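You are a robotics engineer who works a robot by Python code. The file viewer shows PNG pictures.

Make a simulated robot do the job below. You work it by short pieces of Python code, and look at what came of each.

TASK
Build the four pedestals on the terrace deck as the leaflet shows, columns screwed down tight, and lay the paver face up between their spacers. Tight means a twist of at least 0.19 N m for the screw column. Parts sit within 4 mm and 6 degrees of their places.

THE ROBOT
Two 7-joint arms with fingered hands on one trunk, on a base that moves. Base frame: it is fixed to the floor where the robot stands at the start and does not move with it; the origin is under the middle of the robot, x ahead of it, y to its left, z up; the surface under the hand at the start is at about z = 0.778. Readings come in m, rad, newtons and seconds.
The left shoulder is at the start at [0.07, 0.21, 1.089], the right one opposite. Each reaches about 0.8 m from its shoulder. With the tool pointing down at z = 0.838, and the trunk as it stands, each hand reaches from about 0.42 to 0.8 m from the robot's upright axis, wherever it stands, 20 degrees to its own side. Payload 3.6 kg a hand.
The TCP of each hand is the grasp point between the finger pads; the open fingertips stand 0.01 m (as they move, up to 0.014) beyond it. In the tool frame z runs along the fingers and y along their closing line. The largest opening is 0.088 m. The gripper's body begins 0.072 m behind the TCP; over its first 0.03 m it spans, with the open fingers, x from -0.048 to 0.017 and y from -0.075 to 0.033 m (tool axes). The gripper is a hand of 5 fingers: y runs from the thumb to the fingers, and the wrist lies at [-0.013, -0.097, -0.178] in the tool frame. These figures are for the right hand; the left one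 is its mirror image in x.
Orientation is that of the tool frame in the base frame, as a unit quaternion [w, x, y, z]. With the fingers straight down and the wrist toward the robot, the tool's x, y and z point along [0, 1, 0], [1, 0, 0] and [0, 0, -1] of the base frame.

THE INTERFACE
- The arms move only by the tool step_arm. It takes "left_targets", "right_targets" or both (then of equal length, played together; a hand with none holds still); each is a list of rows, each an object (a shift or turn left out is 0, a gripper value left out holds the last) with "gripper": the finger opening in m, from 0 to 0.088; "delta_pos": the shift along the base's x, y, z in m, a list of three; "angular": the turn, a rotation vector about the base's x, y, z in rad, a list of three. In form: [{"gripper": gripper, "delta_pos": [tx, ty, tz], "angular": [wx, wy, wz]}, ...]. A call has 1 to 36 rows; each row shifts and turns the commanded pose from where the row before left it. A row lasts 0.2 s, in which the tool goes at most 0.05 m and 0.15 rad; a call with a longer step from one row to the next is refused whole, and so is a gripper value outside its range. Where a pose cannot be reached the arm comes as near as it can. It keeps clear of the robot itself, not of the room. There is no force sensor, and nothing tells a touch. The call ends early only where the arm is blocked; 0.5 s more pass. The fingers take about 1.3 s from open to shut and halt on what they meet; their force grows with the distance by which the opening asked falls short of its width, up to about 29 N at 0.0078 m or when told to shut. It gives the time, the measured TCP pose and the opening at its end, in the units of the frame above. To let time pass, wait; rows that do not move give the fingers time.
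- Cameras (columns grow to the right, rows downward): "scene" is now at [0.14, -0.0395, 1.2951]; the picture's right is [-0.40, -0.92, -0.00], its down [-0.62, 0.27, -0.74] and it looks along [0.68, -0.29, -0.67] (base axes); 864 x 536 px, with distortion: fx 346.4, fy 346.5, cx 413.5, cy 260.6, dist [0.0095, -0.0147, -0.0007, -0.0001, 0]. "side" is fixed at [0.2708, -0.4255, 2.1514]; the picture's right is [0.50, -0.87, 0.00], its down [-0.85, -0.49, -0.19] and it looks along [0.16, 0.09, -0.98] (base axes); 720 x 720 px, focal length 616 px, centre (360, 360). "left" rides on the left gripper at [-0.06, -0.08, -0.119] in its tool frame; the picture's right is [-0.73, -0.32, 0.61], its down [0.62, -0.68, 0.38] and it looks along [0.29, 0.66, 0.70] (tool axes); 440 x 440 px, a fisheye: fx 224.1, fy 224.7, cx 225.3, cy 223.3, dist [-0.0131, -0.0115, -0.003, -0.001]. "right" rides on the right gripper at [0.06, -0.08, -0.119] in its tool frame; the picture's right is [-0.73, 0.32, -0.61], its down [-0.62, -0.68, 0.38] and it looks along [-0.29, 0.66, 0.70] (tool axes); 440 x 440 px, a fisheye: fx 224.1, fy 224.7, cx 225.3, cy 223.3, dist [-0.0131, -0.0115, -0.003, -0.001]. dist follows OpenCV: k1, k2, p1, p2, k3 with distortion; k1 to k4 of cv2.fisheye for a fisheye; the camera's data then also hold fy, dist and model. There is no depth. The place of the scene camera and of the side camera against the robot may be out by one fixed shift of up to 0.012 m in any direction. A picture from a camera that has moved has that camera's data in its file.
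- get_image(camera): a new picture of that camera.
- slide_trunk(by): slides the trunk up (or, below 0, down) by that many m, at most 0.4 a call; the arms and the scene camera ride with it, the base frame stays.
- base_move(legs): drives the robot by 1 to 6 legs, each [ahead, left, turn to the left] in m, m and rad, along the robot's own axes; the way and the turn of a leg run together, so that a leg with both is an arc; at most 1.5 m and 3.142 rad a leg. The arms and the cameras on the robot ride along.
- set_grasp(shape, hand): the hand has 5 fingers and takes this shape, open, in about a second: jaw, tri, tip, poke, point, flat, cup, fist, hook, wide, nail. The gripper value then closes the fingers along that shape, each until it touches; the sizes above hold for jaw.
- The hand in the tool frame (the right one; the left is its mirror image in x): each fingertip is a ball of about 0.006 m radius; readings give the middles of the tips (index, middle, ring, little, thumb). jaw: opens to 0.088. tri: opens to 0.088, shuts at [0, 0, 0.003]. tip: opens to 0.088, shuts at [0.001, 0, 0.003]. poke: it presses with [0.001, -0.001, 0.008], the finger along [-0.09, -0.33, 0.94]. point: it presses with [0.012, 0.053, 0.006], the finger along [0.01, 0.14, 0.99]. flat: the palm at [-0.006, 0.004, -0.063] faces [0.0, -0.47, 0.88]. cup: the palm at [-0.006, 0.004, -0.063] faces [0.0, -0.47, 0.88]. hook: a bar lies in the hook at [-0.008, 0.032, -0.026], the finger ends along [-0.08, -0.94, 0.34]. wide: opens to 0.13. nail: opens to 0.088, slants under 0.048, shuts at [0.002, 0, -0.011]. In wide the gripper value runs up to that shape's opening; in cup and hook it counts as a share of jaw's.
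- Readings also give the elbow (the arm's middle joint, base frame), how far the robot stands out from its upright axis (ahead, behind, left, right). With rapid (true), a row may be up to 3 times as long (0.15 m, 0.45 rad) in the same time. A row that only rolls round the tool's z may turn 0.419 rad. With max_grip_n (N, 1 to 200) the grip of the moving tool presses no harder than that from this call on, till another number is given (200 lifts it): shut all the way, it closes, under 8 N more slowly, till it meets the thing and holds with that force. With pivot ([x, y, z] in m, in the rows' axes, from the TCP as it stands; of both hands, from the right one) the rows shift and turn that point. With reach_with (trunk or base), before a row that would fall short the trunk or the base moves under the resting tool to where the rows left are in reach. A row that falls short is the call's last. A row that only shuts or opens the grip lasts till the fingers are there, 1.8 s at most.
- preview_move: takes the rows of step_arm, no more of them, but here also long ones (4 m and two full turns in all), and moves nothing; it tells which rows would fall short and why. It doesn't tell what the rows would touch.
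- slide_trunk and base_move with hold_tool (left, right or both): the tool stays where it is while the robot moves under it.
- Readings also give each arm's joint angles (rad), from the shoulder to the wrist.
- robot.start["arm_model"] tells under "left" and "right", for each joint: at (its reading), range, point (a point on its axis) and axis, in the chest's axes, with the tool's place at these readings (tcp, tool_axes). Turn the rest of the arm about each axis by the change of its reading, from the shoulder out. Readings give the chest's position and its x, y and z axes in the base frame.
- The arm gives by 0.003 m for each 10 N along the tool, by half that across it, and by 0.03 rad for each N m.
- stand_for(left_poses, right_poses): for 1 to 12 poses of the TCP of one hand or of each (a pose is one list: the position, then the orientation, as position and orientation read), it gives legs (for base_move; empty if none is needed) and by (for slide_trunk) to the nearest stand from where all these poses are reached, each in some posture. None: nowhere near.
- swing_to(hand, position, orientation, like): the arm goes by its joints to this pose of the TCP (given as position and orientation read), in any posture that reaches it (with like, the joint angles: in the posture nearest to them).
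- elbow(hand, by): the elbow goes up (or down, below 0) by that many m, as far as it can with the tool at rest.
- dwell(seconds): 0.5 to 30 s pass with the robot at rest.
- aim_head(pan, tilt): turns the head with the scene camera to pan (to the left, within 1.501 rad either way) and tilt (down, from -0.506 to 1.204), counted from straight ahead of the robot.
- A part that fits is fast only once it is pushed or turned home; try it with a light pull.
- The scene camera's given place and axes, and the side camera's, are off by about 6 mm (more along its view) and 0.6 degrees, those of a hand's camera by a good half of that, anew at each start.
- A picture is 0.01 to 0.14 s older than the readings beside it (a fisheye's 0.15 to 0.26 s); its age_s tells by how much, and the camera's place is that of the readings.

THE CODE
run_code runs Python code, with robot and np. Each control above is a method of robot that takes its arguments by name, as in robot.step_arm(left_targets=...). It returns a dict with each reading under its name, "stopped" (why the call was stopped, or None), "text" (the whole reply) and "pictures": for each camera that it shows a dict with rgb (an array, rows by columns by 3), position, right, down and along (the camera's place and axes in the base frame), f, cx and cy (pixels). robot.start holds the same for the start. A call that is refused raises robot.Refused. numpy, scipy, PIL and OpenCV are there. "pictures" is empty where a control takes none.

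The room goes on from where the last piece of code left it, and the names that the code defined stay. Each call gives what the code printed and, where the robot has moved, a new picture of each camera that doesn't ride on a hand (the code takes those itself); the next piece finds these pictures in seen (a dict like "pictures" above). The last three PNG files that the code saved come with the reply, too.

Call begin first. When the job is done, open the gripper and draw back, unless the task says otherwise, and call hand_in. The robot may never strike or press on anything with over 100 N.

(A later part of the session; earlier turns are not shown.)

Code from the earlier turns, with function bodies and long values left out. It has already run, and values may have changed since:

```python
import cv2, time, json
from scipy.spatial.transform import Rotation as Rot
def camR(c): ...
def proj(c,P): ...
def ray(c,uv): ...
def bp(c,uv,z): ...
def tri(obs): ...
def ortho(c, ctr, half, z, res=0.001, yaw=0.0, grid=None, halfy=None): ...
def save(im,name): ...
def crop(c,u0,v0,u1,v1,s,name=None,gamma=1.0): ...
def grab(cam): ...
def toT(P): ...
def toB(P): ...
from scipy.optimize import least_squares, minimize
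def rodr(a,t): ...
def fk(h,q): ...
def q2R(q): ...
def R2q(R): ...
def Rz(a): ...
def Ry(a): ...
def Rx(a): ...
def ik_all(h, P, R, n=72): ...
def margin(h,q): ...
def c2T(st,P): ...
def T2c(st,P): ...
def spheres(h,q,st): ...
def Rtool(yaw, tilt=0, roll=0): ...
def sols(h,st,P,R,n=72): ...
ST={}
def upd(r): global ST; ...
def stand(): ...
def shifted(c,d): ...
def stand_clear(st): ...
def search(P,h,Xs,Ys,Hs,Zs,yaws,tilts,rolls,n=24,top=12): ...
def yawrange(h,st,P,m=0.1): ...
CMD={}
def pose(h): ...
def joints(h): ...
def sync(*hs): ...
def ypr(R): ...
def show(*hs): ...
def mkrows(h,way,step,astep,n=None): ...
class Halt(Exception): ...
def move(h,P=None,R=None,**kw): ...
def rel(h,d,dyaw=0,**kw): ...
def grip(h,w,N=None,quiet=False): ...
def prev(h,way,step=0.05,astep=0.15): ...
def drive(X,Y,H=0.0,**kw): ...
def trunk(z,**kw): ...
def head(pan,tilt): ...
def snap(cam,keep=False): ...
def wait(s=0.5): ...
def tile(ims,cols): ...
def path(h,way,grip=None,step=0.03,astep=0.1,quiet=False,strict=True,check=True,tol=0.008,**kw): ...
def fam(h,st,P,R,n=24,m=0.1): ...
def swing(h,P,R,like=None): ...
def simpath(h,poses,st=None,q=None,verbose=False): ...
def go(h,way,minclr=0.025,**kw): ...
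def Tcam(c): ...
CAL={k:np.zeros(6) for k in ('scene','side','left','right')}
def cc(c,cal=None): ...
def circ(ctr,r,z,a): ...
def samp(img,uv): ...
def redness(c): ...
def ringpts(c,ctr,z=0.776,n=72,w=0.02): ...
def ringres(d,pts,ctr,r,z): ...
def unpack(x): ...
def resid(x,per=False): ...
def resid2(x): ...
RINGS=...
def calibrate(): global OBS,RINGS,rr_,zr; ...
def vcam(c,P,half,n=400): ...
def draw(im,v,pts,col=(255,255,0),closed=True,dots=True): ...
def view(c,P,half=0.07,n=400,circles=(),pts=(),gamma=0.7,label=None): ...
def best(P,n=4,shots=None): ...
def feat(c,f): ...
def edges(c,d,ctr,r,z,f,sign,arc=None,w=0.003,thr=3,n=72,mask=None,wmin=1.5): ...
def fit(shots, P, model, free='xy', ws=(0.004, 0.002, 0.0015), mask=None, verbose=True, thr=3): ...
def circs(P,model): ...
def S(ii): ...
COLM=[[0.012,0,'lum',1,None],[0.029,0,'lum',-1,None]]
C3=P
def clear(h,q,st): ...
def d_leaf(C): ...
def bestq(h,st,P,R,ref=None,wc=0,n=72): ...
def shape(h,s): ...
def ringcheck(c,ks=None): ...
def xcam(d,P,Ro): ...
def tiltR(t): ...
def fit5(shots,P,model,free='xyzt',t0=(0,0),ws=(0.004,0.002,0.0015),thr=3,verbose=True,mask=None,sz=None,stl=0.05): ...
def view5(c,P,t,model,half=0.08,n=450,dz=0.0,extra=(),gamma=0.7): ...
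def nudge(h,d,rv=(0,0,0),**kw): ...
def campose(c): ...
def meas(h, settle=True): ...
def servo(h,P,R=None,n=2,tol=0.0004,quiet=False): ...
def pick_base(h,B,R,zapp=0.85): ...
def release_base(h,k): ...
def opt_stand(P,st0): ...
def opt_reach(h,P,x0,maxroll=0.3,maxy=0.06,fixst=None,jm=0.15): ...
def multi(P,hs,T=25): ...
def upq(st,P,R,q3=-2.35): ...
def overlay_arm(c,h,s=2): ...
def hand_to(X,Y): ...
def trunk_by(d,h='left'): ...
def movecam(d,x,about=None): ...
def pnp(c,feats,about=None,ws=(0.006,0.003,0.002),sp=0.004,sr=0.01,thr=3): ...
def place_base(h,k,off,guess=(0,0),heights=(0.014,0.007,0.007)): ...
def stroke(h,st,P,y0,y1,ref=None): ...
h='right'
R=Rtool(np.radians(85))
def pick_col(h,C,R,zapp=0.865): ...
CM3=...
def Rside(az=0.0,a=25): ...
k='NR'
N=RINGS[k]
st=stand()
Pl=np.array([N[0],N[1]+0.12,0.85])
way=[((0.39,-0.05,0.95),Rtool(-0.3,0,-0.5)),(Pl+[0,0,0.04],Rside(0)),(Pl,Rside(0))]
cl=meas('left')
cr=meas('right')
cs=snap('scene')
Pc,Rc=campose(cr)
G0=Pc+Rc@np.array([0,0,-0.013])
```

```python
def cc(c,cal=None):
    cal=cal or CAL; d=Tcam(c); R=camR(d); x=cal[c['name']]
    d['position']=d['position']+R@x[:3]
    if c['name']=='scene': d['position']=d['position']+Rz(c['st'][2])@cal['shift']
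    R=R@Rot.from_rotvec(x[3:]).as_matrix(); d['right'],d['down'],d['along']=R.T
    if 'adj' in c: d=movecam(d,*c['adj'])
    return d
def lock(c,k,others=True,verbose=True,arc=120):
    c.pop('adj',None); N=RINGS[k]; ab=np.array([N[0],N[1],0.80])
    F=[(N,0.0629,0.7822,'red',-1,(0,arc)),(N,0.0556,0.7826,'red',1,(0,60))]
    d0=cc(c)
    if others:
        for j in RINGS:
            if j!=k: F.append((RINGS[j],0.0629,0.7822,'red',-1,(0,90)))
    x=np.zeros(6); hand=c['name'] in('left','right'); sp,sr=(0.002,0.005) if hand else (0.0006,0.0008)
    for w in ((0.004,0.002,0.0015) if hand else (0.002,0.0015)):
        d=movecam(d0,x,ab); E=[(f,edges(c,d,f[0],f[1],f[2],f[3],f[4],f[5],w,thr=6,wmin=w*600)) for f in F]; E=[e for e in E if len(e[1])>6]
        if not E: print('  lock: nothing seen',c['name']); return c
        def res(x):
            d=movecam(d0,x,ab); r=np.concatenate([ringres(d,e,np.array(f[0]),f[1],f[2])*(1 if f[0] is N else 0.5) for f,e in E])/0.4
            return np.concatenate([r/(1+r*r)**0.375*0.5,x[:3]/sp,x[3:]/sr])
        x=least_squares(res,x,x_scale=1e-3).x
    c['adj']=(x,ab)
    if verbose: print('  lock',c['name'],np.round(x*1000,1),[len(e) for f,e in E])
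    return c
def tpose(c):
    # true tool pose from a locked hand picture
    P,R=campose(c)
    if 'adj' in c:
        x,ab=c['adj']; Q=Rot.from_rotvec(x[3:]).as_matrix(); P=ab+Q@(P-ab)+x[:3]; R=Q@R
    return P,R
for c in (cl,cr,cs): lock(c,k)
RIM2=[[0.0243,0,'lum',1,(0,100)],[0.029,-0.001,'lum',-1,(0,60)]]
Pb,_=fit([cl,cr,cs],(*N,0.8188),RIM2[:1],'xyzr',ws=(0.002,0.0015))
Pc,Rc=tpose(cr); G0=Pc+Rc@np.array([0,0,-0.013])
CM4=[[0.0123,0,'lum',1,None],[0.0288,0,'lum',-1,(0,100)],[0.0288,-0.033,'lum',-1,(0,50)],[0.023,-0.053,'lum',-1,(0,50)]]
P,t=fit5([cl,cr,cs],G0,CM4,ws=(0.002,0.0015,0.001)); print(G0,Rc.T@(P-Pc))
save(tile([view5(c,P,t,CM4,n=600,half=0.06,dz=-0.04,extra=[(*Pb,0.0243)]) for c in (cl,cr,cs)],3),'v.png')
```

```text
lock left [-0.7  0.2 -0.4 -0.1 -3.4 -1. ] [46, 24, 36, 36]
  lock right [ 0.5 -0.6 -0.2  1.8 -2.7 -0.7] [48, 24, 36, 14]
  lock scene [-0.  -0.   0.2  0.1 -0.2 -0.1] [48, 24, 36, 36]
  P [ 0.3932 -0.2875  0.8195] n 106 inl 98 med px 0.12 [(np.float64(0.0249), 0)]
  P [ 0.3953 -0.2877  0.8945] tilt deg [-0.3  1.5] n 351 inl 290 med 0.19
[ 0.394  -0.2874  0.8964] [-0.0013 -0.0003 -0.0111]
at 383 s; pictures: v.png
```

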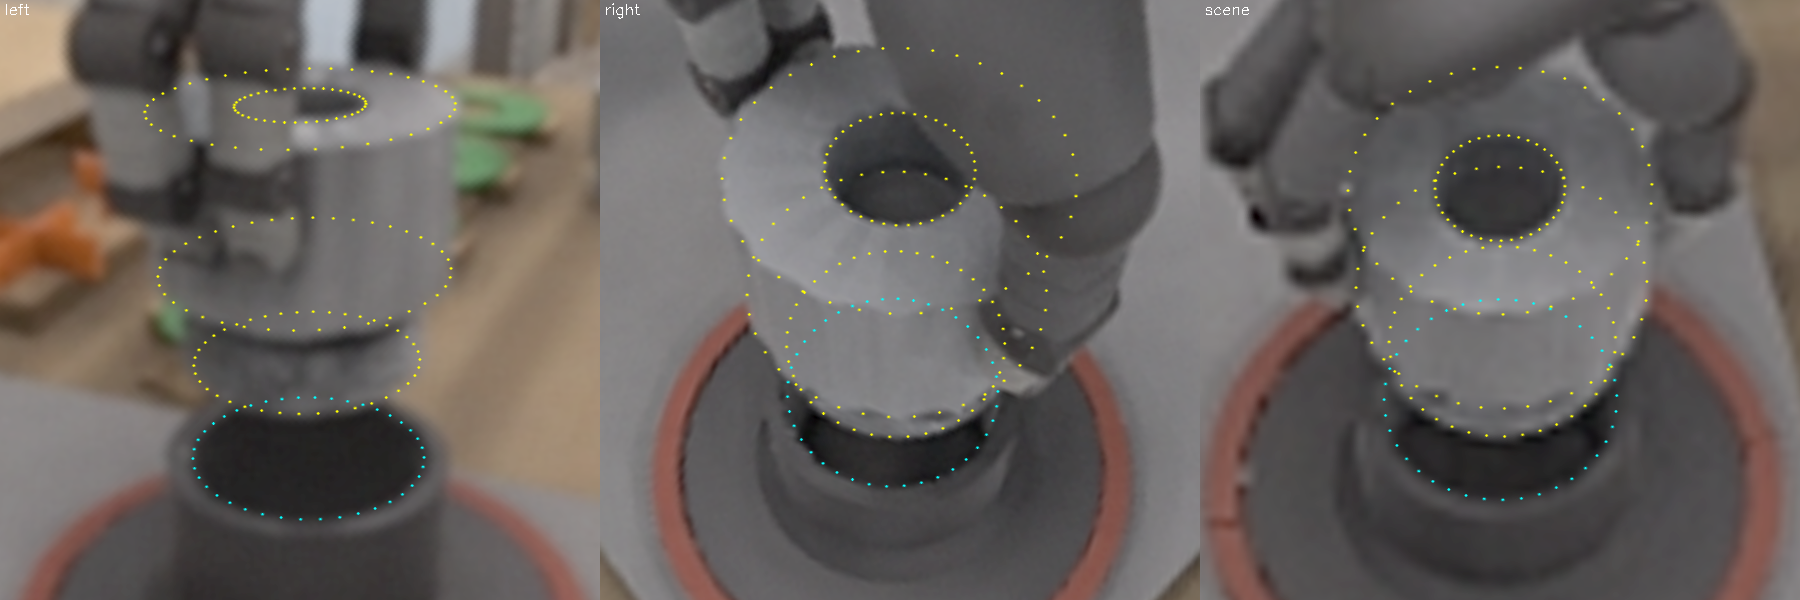

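```python
def rot_about(h,Q,pt,d=(0,0,0),**kw):
    P,R=CMD[h]; return move(h,pt+Q@(P-pt)+np.array(d),Q@R,**kw)
offC=Rc.T@(P-Pc); bot=P+tiltR(t)@[0,0,-0.053]; shift=CMD['right'][0]-Pc
rot_about('right',tiltR(t).T,bot+shift,(Pb[0]-bot[0],Pb[1]-bot[1],-0.019),step=0.006)
cr=lock(meas('right'),k); cl=lock(snap('left'),k); cs=lock(snap('scene'),k); Pc,Rc=tpose(cr)
P,t=fit5([cl,cr,cs],Pc+Rc@offC,CM4,ws=(0.002,0.0015,0.001)); bot=P+tiltR(t)@[0,0,-0.053]; print('bottom - bore',np.round((bot-Pb)*1000,1))
ims=[view5(cl,P,t,[],n=500,half=0.06,dz=-0.04)]
rel('right',(Pb[0]-bot[0],Pb[1]-bot[1],-0.003),step=0.003,quiet=True)
for i in range(5):
    rel('right',(0,0,-0.002),quiet=True,check=False); wait(); cr=snap('right'); cl2=snap('left'); cl2['adj']=cl['adj']; dz=campose(cr)[0][2]-CMD['right'][0][2]
    print('cmd z',round(CMD['right'][0][2],4),'lag mm',round(dz*1000,1),'read lag',round((pose('right')[0][2]-CMD['right'][0][2])*1000,1),ST['right_grip_width'])
    ims.append(view5(cl2,P,t,[],n=500,half=0.06,dz=-0.04))
    if dz>0.002: break
save(tile(ims,3),'v.png')
```

```text
R [ 0.3928 -0.2878  0.8631] ypr [85.   0.1 -1.7] w 0.0482 err mm [ 0.7 -1.5 -1.4] mrad [-6 -4 -2] q [ 1.07  0.75 -1.39  1.7   1.57 -0.91 -0.7 ] clr [0.399 0.588 0.115]
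  lock right [ 0.8  0.7  0.1  1.2 -4.5  1.5] [47, 24, 32, 18]
  lock left [-0.8  0.3 -0.4  0.  -3.2 -1.3] [46, 24, 36, 36]
  lock scene [-0.  -0.   0.2  0.1 -0.2 -0.1] [48, 24, 36, 36]
  P [ 0.3926 -0.2869  0.8755] tilt deg [-0.3 -0.2] n 359 inl 288 med 0.21
bottom - bore [-0.4  0.3  2.9]
cmd z 0.859 lag mm 1.1 read lag 0.2 0.0482
cmd z 0.857 lag mm 0.3 read lag 0.7 0.0479
cmd z 0.855 lag mm 1.8 read lag 2.3 0.0475
cmd z 0.853 lag mm 3.3 read lag 4.4 0.0474
at 390 s; pictures: scene, side, v.png
```

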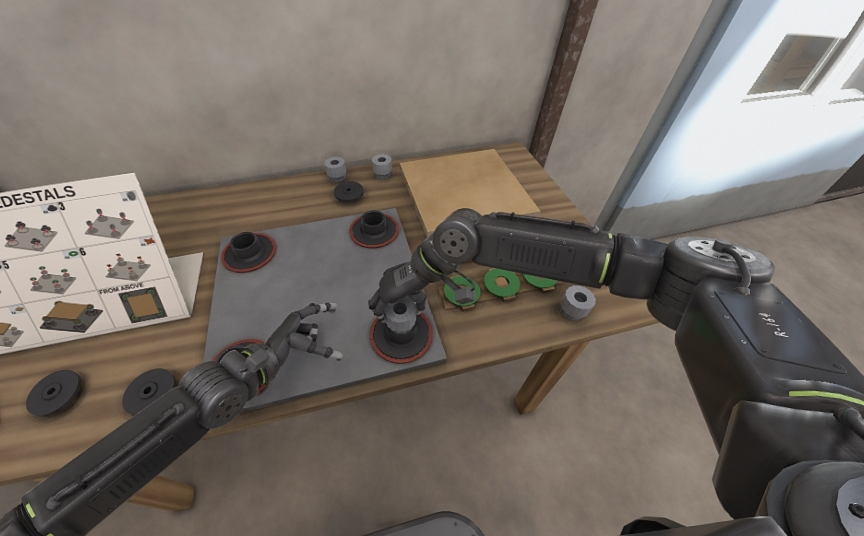

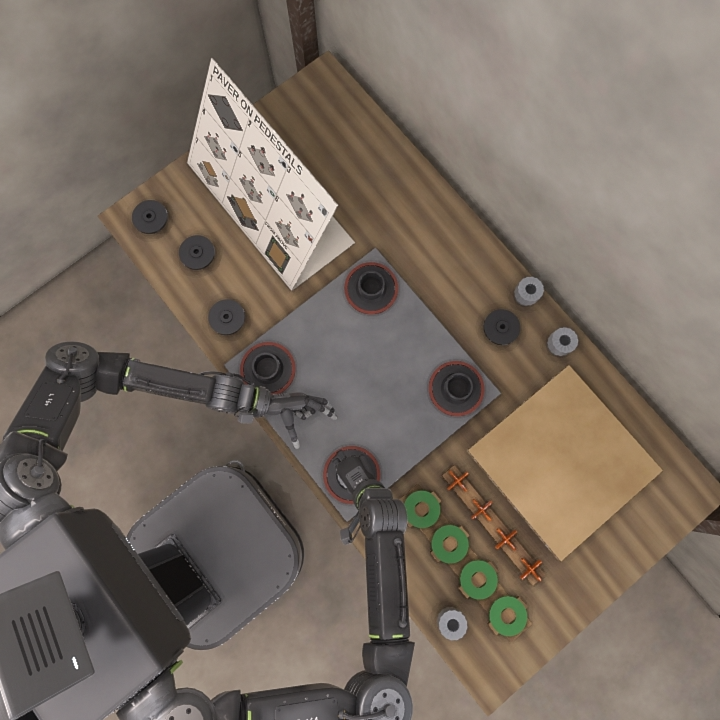

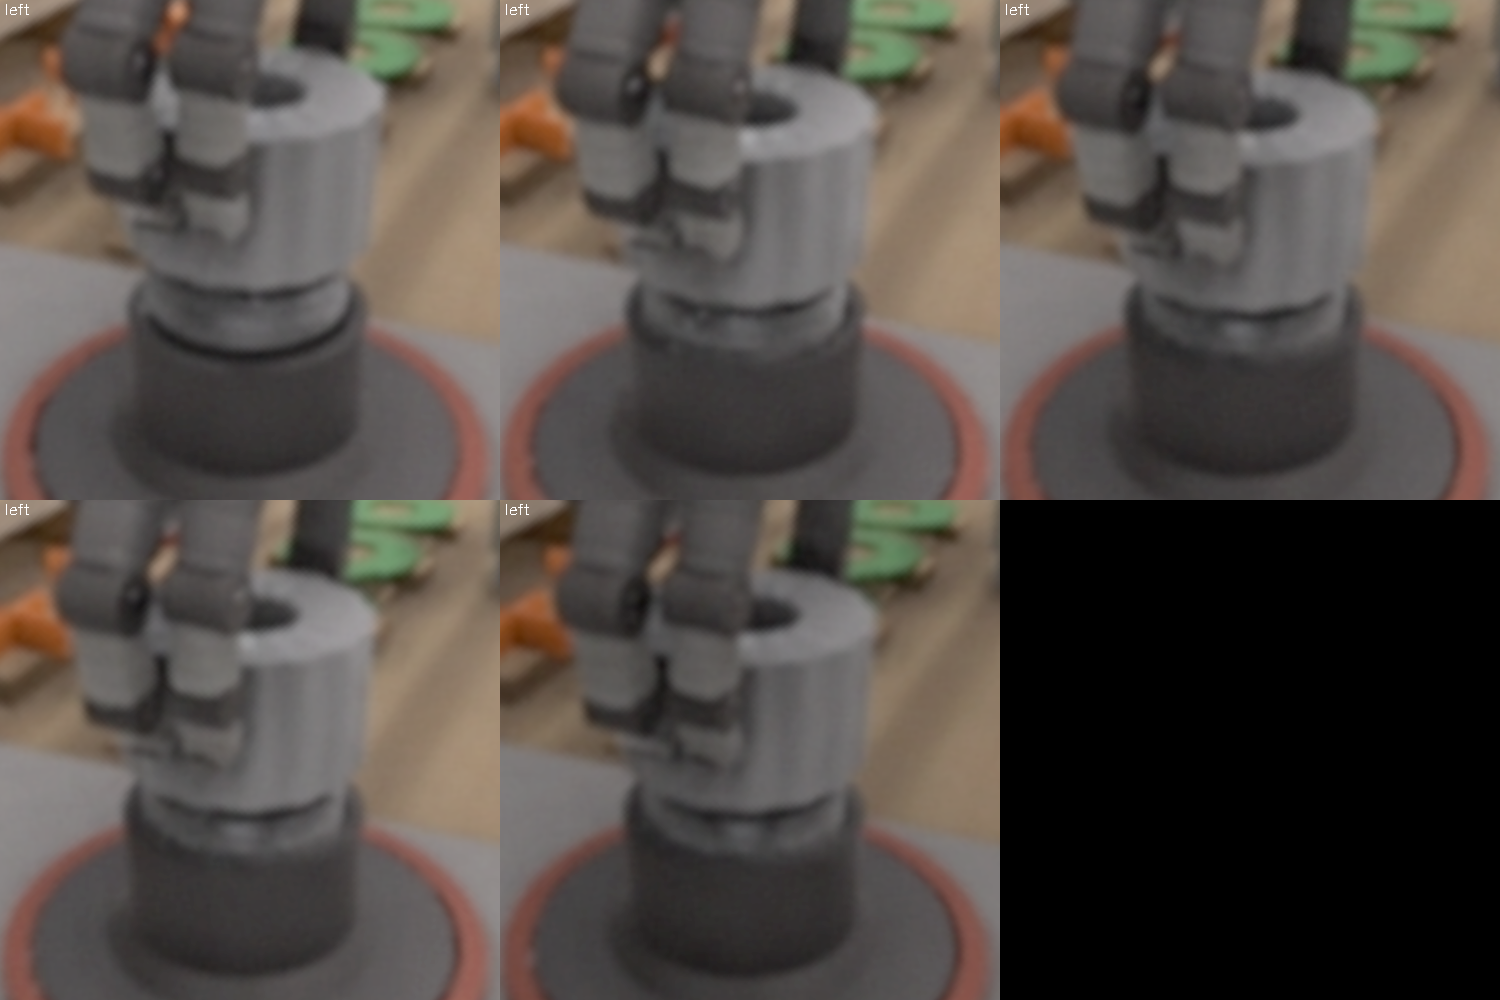

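```python
def turn(h,ang,offc,dz=0.0,dstep=6,**kw):
    P,R=CMD[h]; ax=P+R@offc; n=max(1,int(np.ceil(abs(ang)/dstep))); way=[]
    for i in range(1,n+1):
        Q=Rz(np.radians(ang*i/n)); way.append((ax+Q@(P-ax)+[0,0,dz*i/n],Q@R))
    return path(h,way,astep=0.15,quiet=True,**kw)
def lag(h,c):
    Pc,Rc=campose(c); return np.round((Pc-CMD[h][0])*1000,1),np.round(Rot.from_matrix(Rc@CMD[h][1].T).as_rotvec()*1000,1)
def colz(cl,cs,P0,verbose=False):
    P,t=fit5([cl,cs],P0,CM4[:3],'xyz',ws=(0.003,0.0015,0.001),verbose=verbose); return P
adjL=cl['adj']; Pcol=np.array([Pb[0],Pb[1],0.8685]); ims=[]; h='right'
for i in range(5):
    if i: turn(h,-18,offC)
    wait(); cr=snap(h); cl=snap('left'); cl['adj']=adjL; cs=snap('scene'); Pcol=colz(cl,cs,Pcol)
    print('yaw',round(ypr(CMD[h][1])[0]),'lag',*lag(h,cr),'col',np.round(Pcol,4),ST['right_grip_width'])
    ims+=[view5(cl,np.array([*Pb[:2],0.875]),t,[],n=380,half=0.06,dz=-0.04),view5(cr,campose(cr)[0],t,[],n=380,half=0.06,dz=-0.02)]
save(np.vstack([np.hstack(ims[0::2]),np.hstack(ims[1::2])]),'v.png')
```

```text
yaw 85 lag [0.  1.9 3.3] [ 0.5 -3.6  1. ] col [ 0.3942 -0.2867  0.87  ] 0.0474
yaw 67 lag [0.9 0.3 4.3] [ 1.5 -5.3  2.4] col [ 0.394  -0.2866  0.8701] 0.0476
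yaw 49 lag [0.1 0.8 2.9] [ 3.2 -7.7  1.6] col [ 0.3935 -0.2864  0.8699] 0.0475
yaw 31 lag [1.6 1.6 3.8] [ 3.6 -7.8  2.4] col [ 0.393  -0.2872  0.8695] 0.0475
yaw 13 lag [0.8 1.9 3.1] [ 4.6 -5.1  1.2] col [ 0.3923 -0.2862  0.8698] 0.0481
at 397 s; pictures: scene, side, v.png
```

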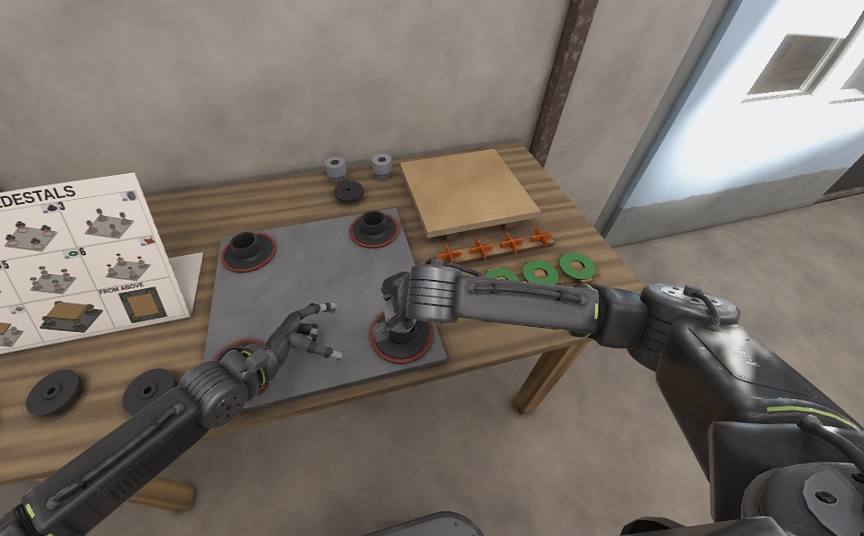

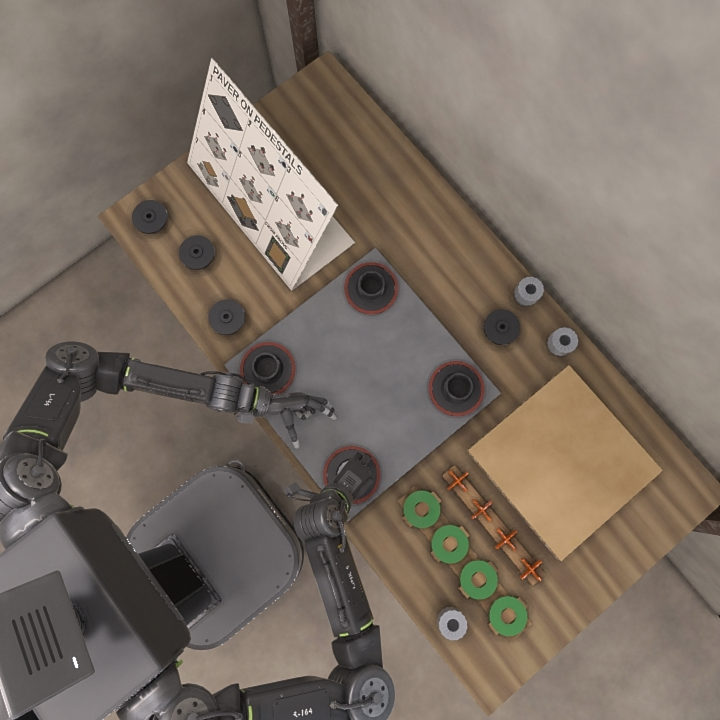

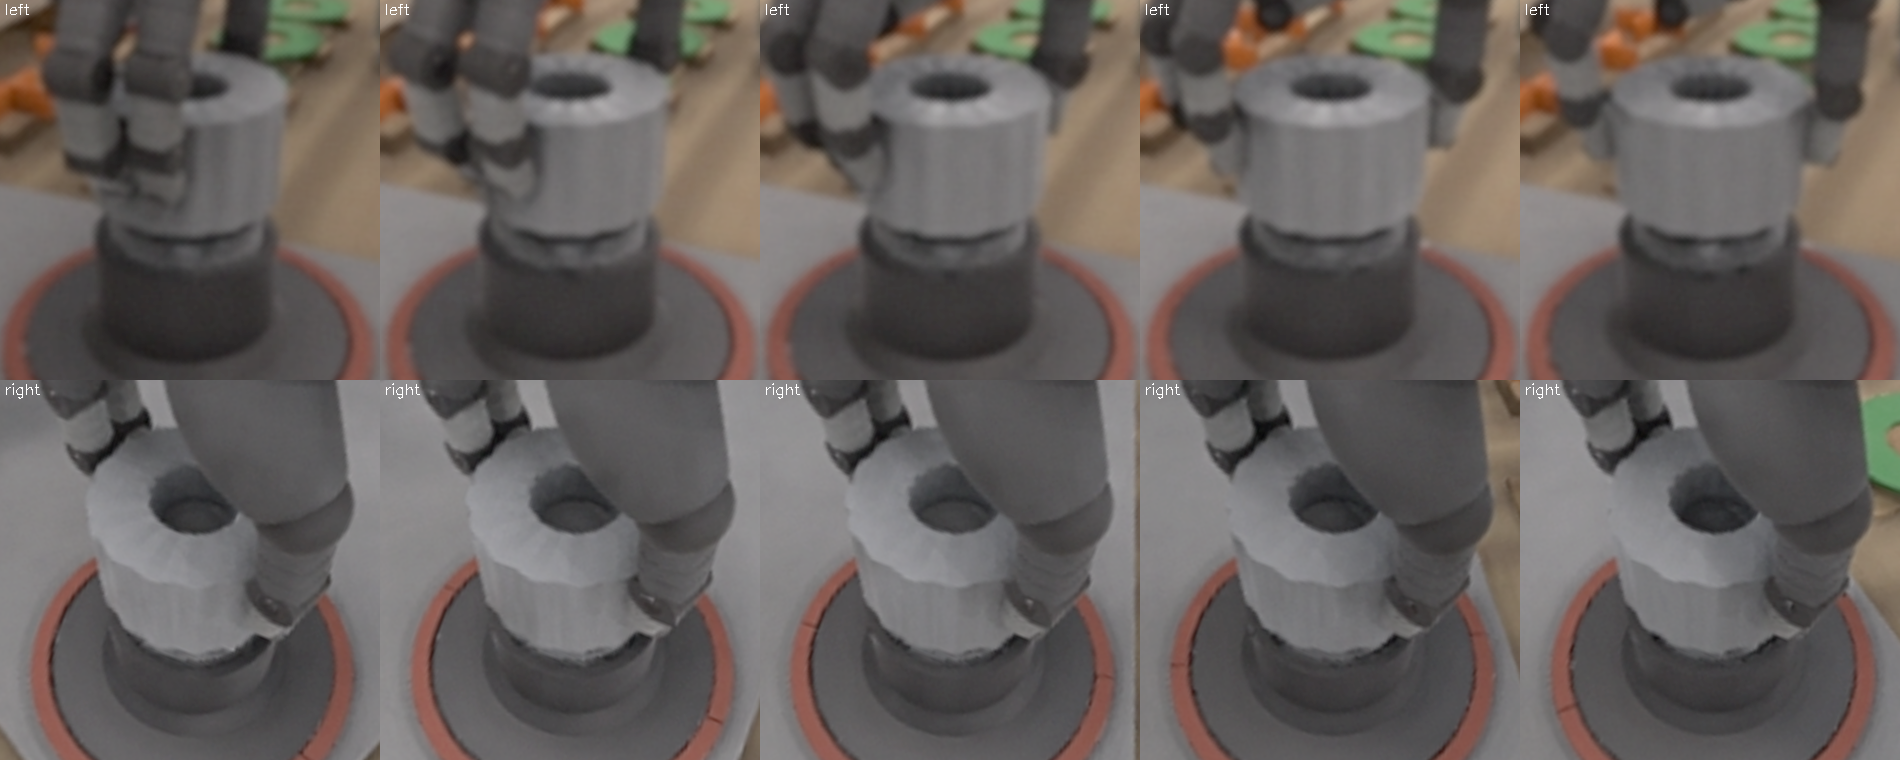

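```python
def regrip(h,k,yaw,zt,Pb,N=14,wopen=0.076):
    # open, turn back round the column, centre on it by the hand picture, close
    grip(h,wopen,N,quiet=True); c=meas(h,settle=False)
    y0=ypr(CMD[h][1])[0]; P,R=CMD[h]; n=max(1,int(np.ceil(abs(yaw-y0)/8)))
    way=[(P+(np.array([Pb[0],Pb[1],zt])-P)*i/n,Rtool(np.radians(y0+(yaw-y0)*i/n))) for i in range(1,n+1)]
    path(h,way,astep=0.15,quiet=True)
    c=lock(meas(h),k,verbose=False); Pc,Rc=tpose(c); e=np.array([Pb[0],Pb[1],zt])-Pc
    if np.linalg.norm(e)>0.0007: rel(h,e,quiet=True,check=False); wait()
    grip(h,0.0,N,quiet=True); return e
def obs(h,tag=''):
    global Pcol
    wait(); cr=snap(h); cl=snap('left'); cl['adj']=adjL; cs=snap('scene'); Pcol=colz(cl,cs,Pcol)
    print(tag,'yaw',round(ypr(CMD[h][1])[0]),'lag',*lag(h,cr),'col',np.round(Pcol,4),ST[h+'_grip_width'])
    return view5(cl,np.array([*Pb[:2],0.875]),(0,0),[],n=380,half=0.06,dz=-0.04)
ims=[]; O=np.zeros(3)
for s in range(2):
    rel(h,(0,0,0.0025),quiet=True,check=False)
    e=regrip(h,k,108,Pcol[2]-0.012,Pb); rel(h,(0,0,-0.0025),quiet=True,check=False); ims.append(obs(h,'regrip'))
    for i in range(3): turn(h,-32,O); ims.append(obs(h))
save(tile(ims,4),'v.png')
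```

```text
regrip yaw 108 lag [0.3 0.7 1.5] [ 0.3 -0.6 -2.4] col [ 0.3939 -0.2871  0.869 ] 0.0499
 yaw 76 lag [-0.9  1.   2.2] [-2.7  0.9  1.9] col [ 0.3939 -0.2869  0.8689] 0.05
 yaw 44 lag [0.6 0.8 0.9] [ 3.8  4.7 -2.5] col [ 0.3932 -0.2867  0.8688] 0.05
 yaw 12 lag [0.1 0.7 2.8] [ 3.9  5.5 -0.7] col [ 0.3929 -0.2876  0.8688] 0.0502
regrip yaw 108 lag [ 0.1 -0.4  2.2] [-0.1 -1.7  0.4] col [ 0.3936 -0.2874  0.8675] 0.0514
 yaw 76 lag [0.3 0.2 1.5] [-5.4 -2.1  1.4] col [ 0.3936 -0.287   0.868 ] 0.0506
 yaw 44 lag [1.3 0.6 1. ] [-4.7  1.5 -2.1] col [ 0.394  -0.2868  0.8682] 0.0501
 yaw 12 lag [0.5 0.9 0.8] [-3.5  1.8 -3.2] col [ 0.3929 -0.288   0.8679] 0.0498
at 432 s; pictures: scene, side, v.png
```

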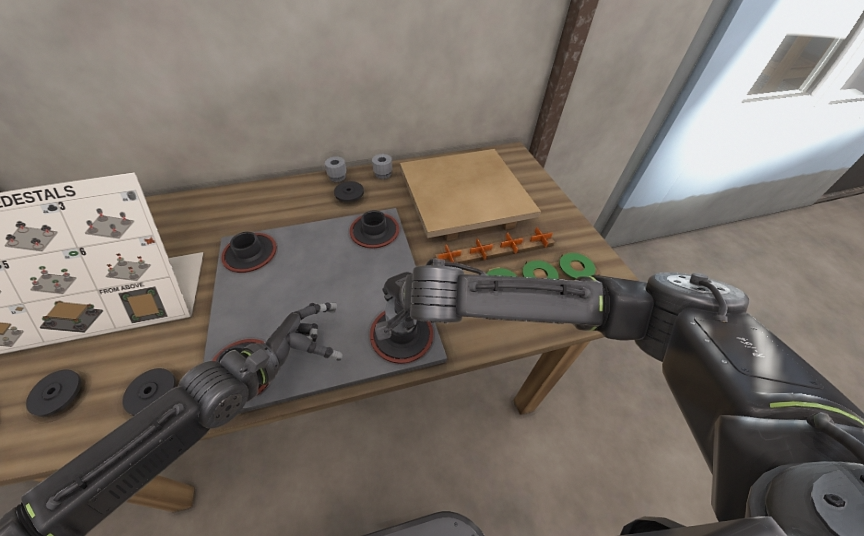

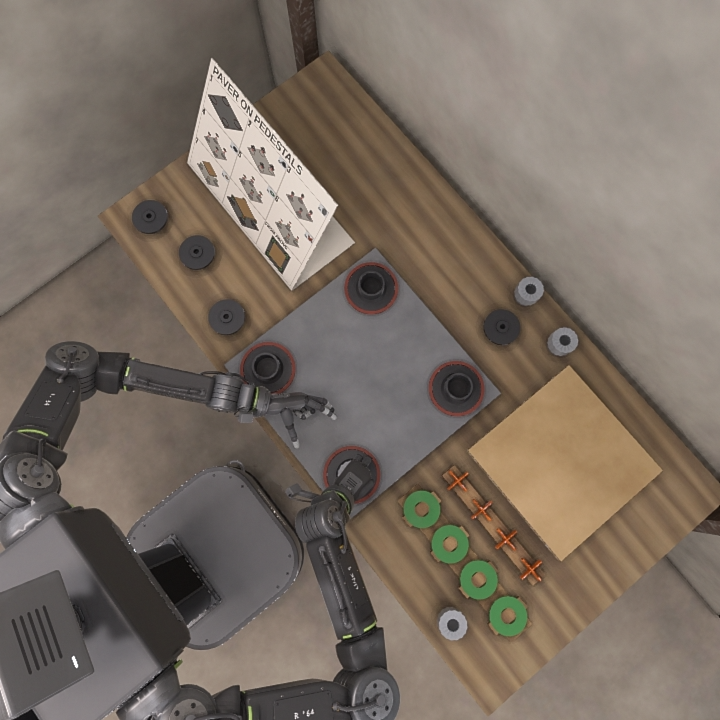

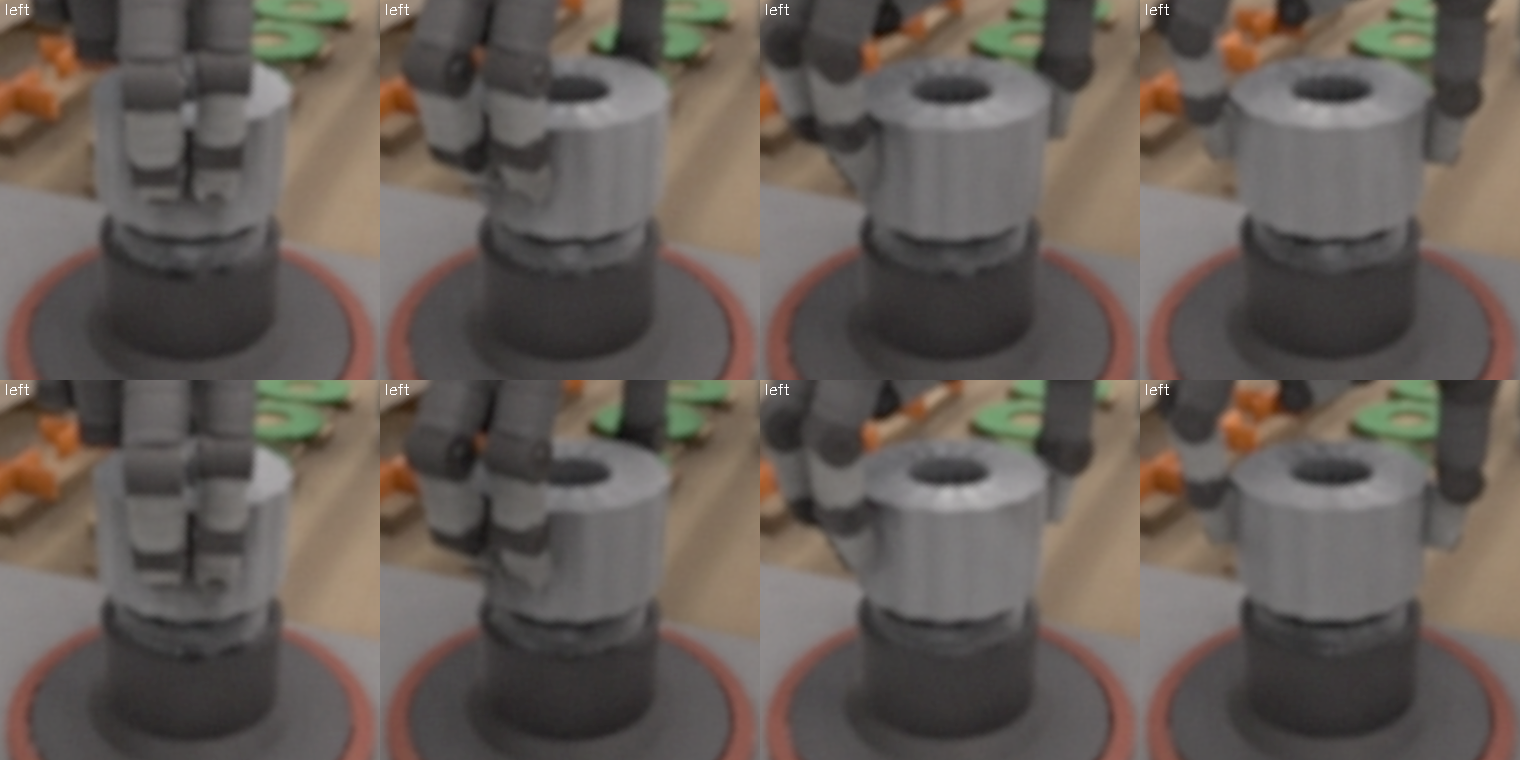

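```python
def strokes(h,k,n,y0=112,y1=8,press=0.0025,dz=-0.001,N=14):
    ims=[]
    for s in range(n):
        rel(h,(0,0,0.0015),quiet=True,check=False)
        regrip(h,k,y0,Pcol[2]-0.012,Pb,N); rel(h,(0,0,-press),quiet=True,check=False)
        turn(h,y1-y0,O,dz); ims.append(obs(h))
    return ims
ims=strokes(h,k,6); save(tile(ims,3),'v.png')
```

```text
yaw 8 lag [ 0.6 -0.4  0.7] [-1.4  4.4 -2.2] col [ 0.3924 -0.2869  0.8663] 0.0481
 yaw 8 lag [-0.2  1.5  1.4] [ 0.4  3.8 -1.1] col [ 0.3924 -0.2871  0.8652] 0.0495
 yaw 8 lag [-0.1  1.7  2. ] [-0.8  3.1  3.8] col [ 0.393  -0.2877  0.8638] 0.0487
 yaw 8 lag [0.4 0.1 0.9] [0.3 3.5 5.5] col [ 0.3926 -0.2873  0.8628] 0.0497
 yaw 8 lag [0.6 0.7 0. ] [2.4 1.5 4.3] col [ 0.3928 -0.2883  0.8613] 0.0497
 yaw 8 lag [1.4 0.3 1.4] [ 2.8  1.6 -1.5] col [ 0.3921 -0.2874  0.8608] 0.0495
at 515 s; pictures: scene, side, v.png
```

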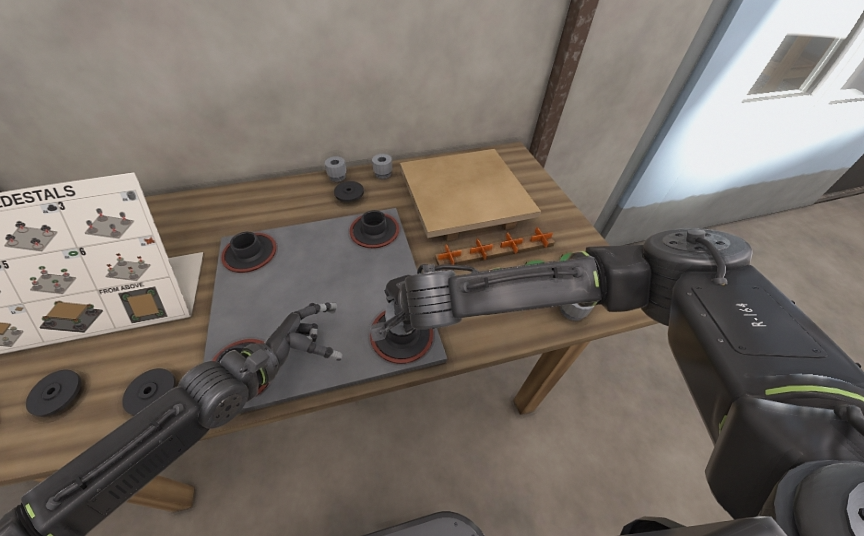

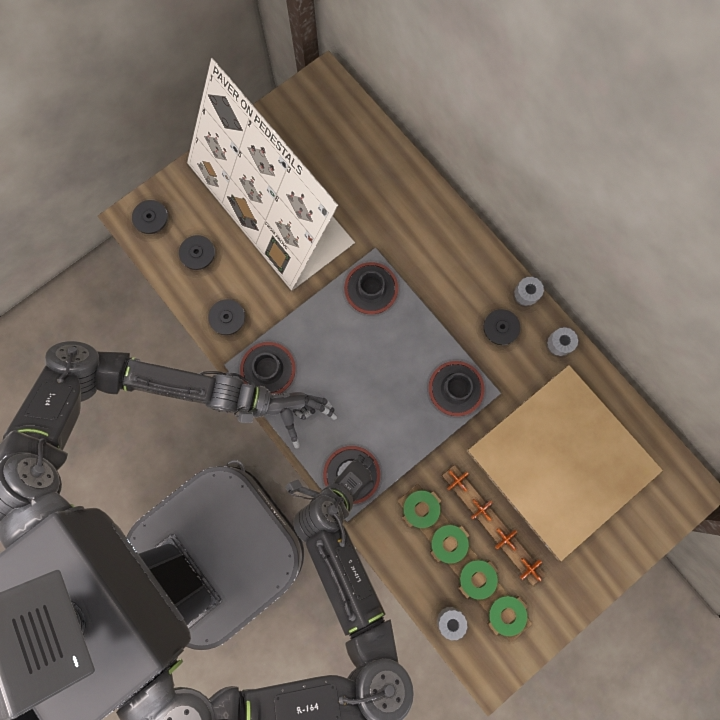

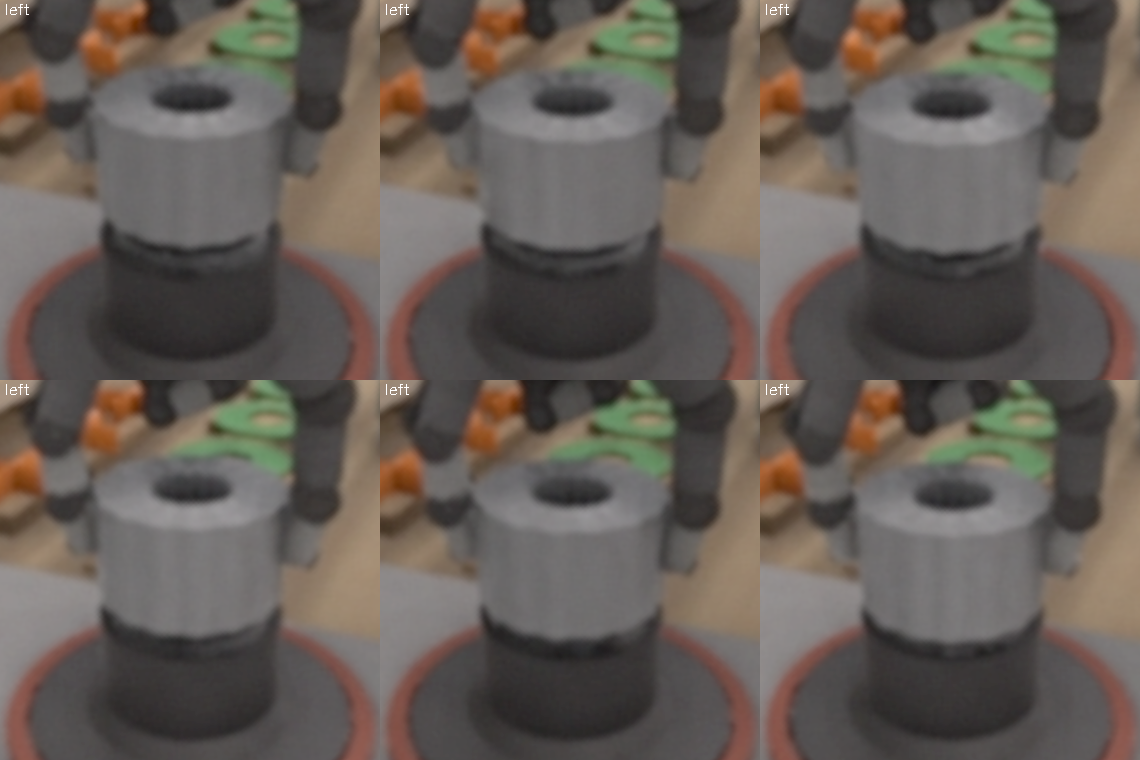

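```python
ims=[]; zs=[Pcol[2]]
for s in range(7):
    ims+=strokes(h,k,1,press=0.003); zs.append(Pcol[2])
    if len(zs)>2 and zs[-3]-zs[-1]<0.0012: break
save(tile(ims,4),'v.png')
```

```text
yaw 8 lag [1.1 0.6 1.7] [ 1.4 -0.3  0.9] col [ 0.3919 -0.2873  0.8595] 0.0492
 yaw 8 lag [-0.3  1.4  2.7] [ 0.4 -0.7  2.1] col [ 0.3921 -0.2874  0.8583] 0.0498
 yaw 8 lag [-0.2 -0.5  0.4] [-3.9  1.1 -5.6] col [ 0.3922 -0.2872  0.8571] 0.0504
 yaw 8 lag [-0.6  0.7  1.4] [ 4.8  3.1 -1.9] col [ 0.3928 -0.2865  0.8562] 0.0504
 yaw 8 lag [0.9 1.8 1.3] [ 1.3 -4.7  1.1] col [ 0.3928 -0.2872  0.8548] 0.0485
 yaw 8 lag [0.9 1.9 1.7] [ 4.1 -2.5  7. ] col [ 0.3923 -0.2863  0.8547] 0.0487
 yaw 8 lag [2.1 2.6 2.1] [ 6.4  1.1 10.8] col [ 0.3927 -0.2875  0.8542] 0.0491
at 616 s; pictures: scene, side, v.png
```

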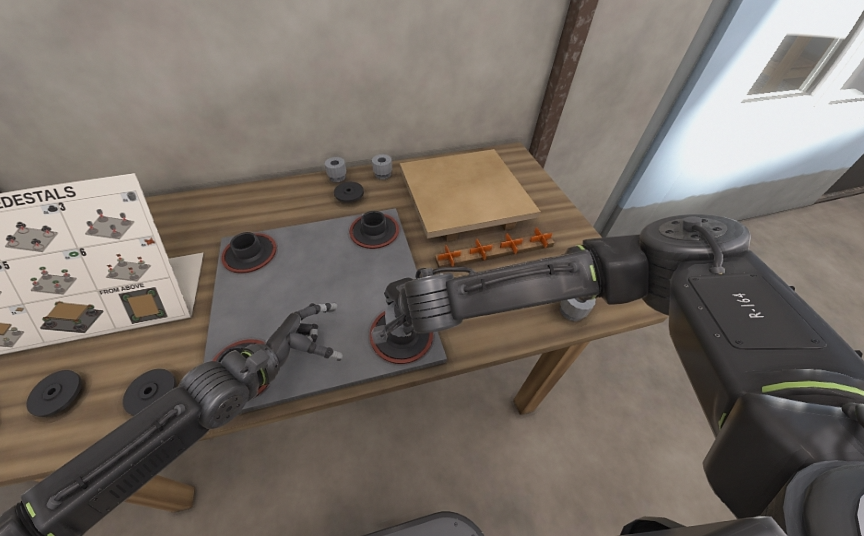

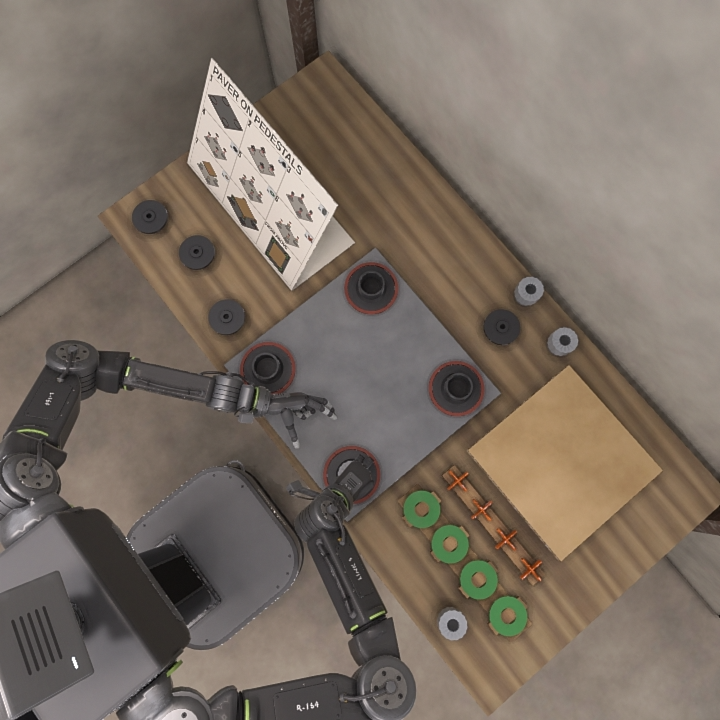

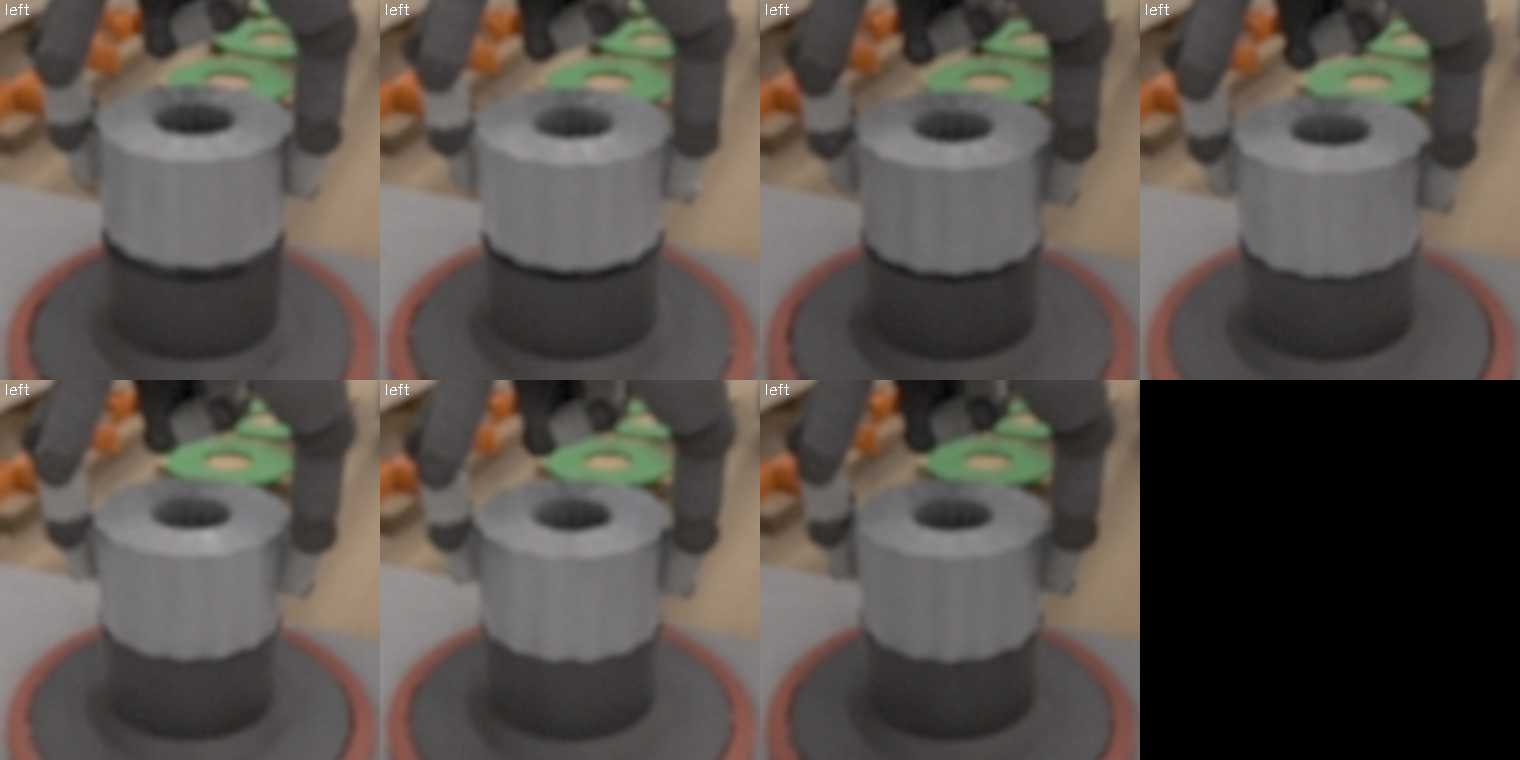

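```python
def camdelta(ca,cb,z=0.772,dbg=False):
    # small motion of the hand between two of its pictures, from the background
    A=cv2.cvtColor(ca['rgb'],cv2.COLOR_RGB2GRAY); B=cv2.cvtColor(cb['rgb'],cv2.COLOR_RGB2GRAY)
    A=cv2.GaussianBlur(A,(0,0),0.8); B=cv2.GaussianBlur(B,(0,0),0.8)
    m=np.zeros((440,440),np.uint8); cv2.circle(m,(222,222),215,255,-1)
    poly=np.array([[440,170],[300,160],[215,180],[150,230],[140,300],[170,360],[260,350],[320,360],[340,440],[440,440]])
    if ca['name']=='left': poly[:,0]=450-poly[:,0]
    cv2.fillPoly(m,[poly],0)
    p=cv2.goodFeaturesToTrack(A,200,0.01,6,mask=m,blockSize=7); q,s,_=cv2.calcOpticalFlowPyrLK(A,B,p,None,winSize=(17,17),maxLevel=2,criteria=(3,50,0.001))
    p=p[s[:,0]==1,0].astype(float); q=q[s[:,0]==1,0].astype(float); d=cc(ca); X=bp(d,p,z); rr=ray(d,p)
    ok=(rr[:,2]<-0.1)&(X[:,0]>0.31)&(X[:,0]<1.02)&(X[:,1]>-0.84)&(X[:,1]<0.57)
    far=d['position']+rr*np.where(rr[:,2]<-0.05,np.minimum(0.95/np.maximum(-rr[:,2],0.05),1.2),0.8)[:,None]
    X=np.where(ok[:,None],X,far); w=np.where(ok,1,0.3); ab=campose(ca)[0]
    o=least_squares(lambda x:((proj(movecam(d,x,ab),X)-q)*w[:,None]).ravel(),np.zeros(6),loss='cauchy',f_scale=0.15,x_scale=1e-3)
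    sd=np.sqrt(np.diag(np.linalg.inv(o.jac.T@o.jac)))*0.15
    print('  hand moved mm/mrad',np.round(o.x*1000,1),'sd yaw',round(sd[5]*1000,1),'n',int(ok.sum()))
    return o.x
ca=snap(h); grip(h,0.076,14,quiet=True); wait(); cb=snap(h); x=camdelta(ca,cb); print('twist ~',-x[5]/0.03,'N m; press ~',-x[2]/0.0003,'N'); print(lag(h,ca),lag(h,cb))
save(np.hstack([crop(ca,0,0,440,440,2),crop(cb,0,0,440,440,2)]),'v.png')
```

```text
hand moved mm/mrad [-0.3 -1.3 -3.4 -0.5  4.2 -4.1] sd yaw 0.4 n 111
twist ~ 0.13776487252664418 N m; press ~ 11.351610776980598 N
(array([2.1, 2.6, 2.1]), array([ 6.4,  1.1, 10.8])) (array([ 0. , -0.7, -0.2]), array([5.4, 5.9, 5.2]))
at 618 s; pictures: scene, side, v.png
```

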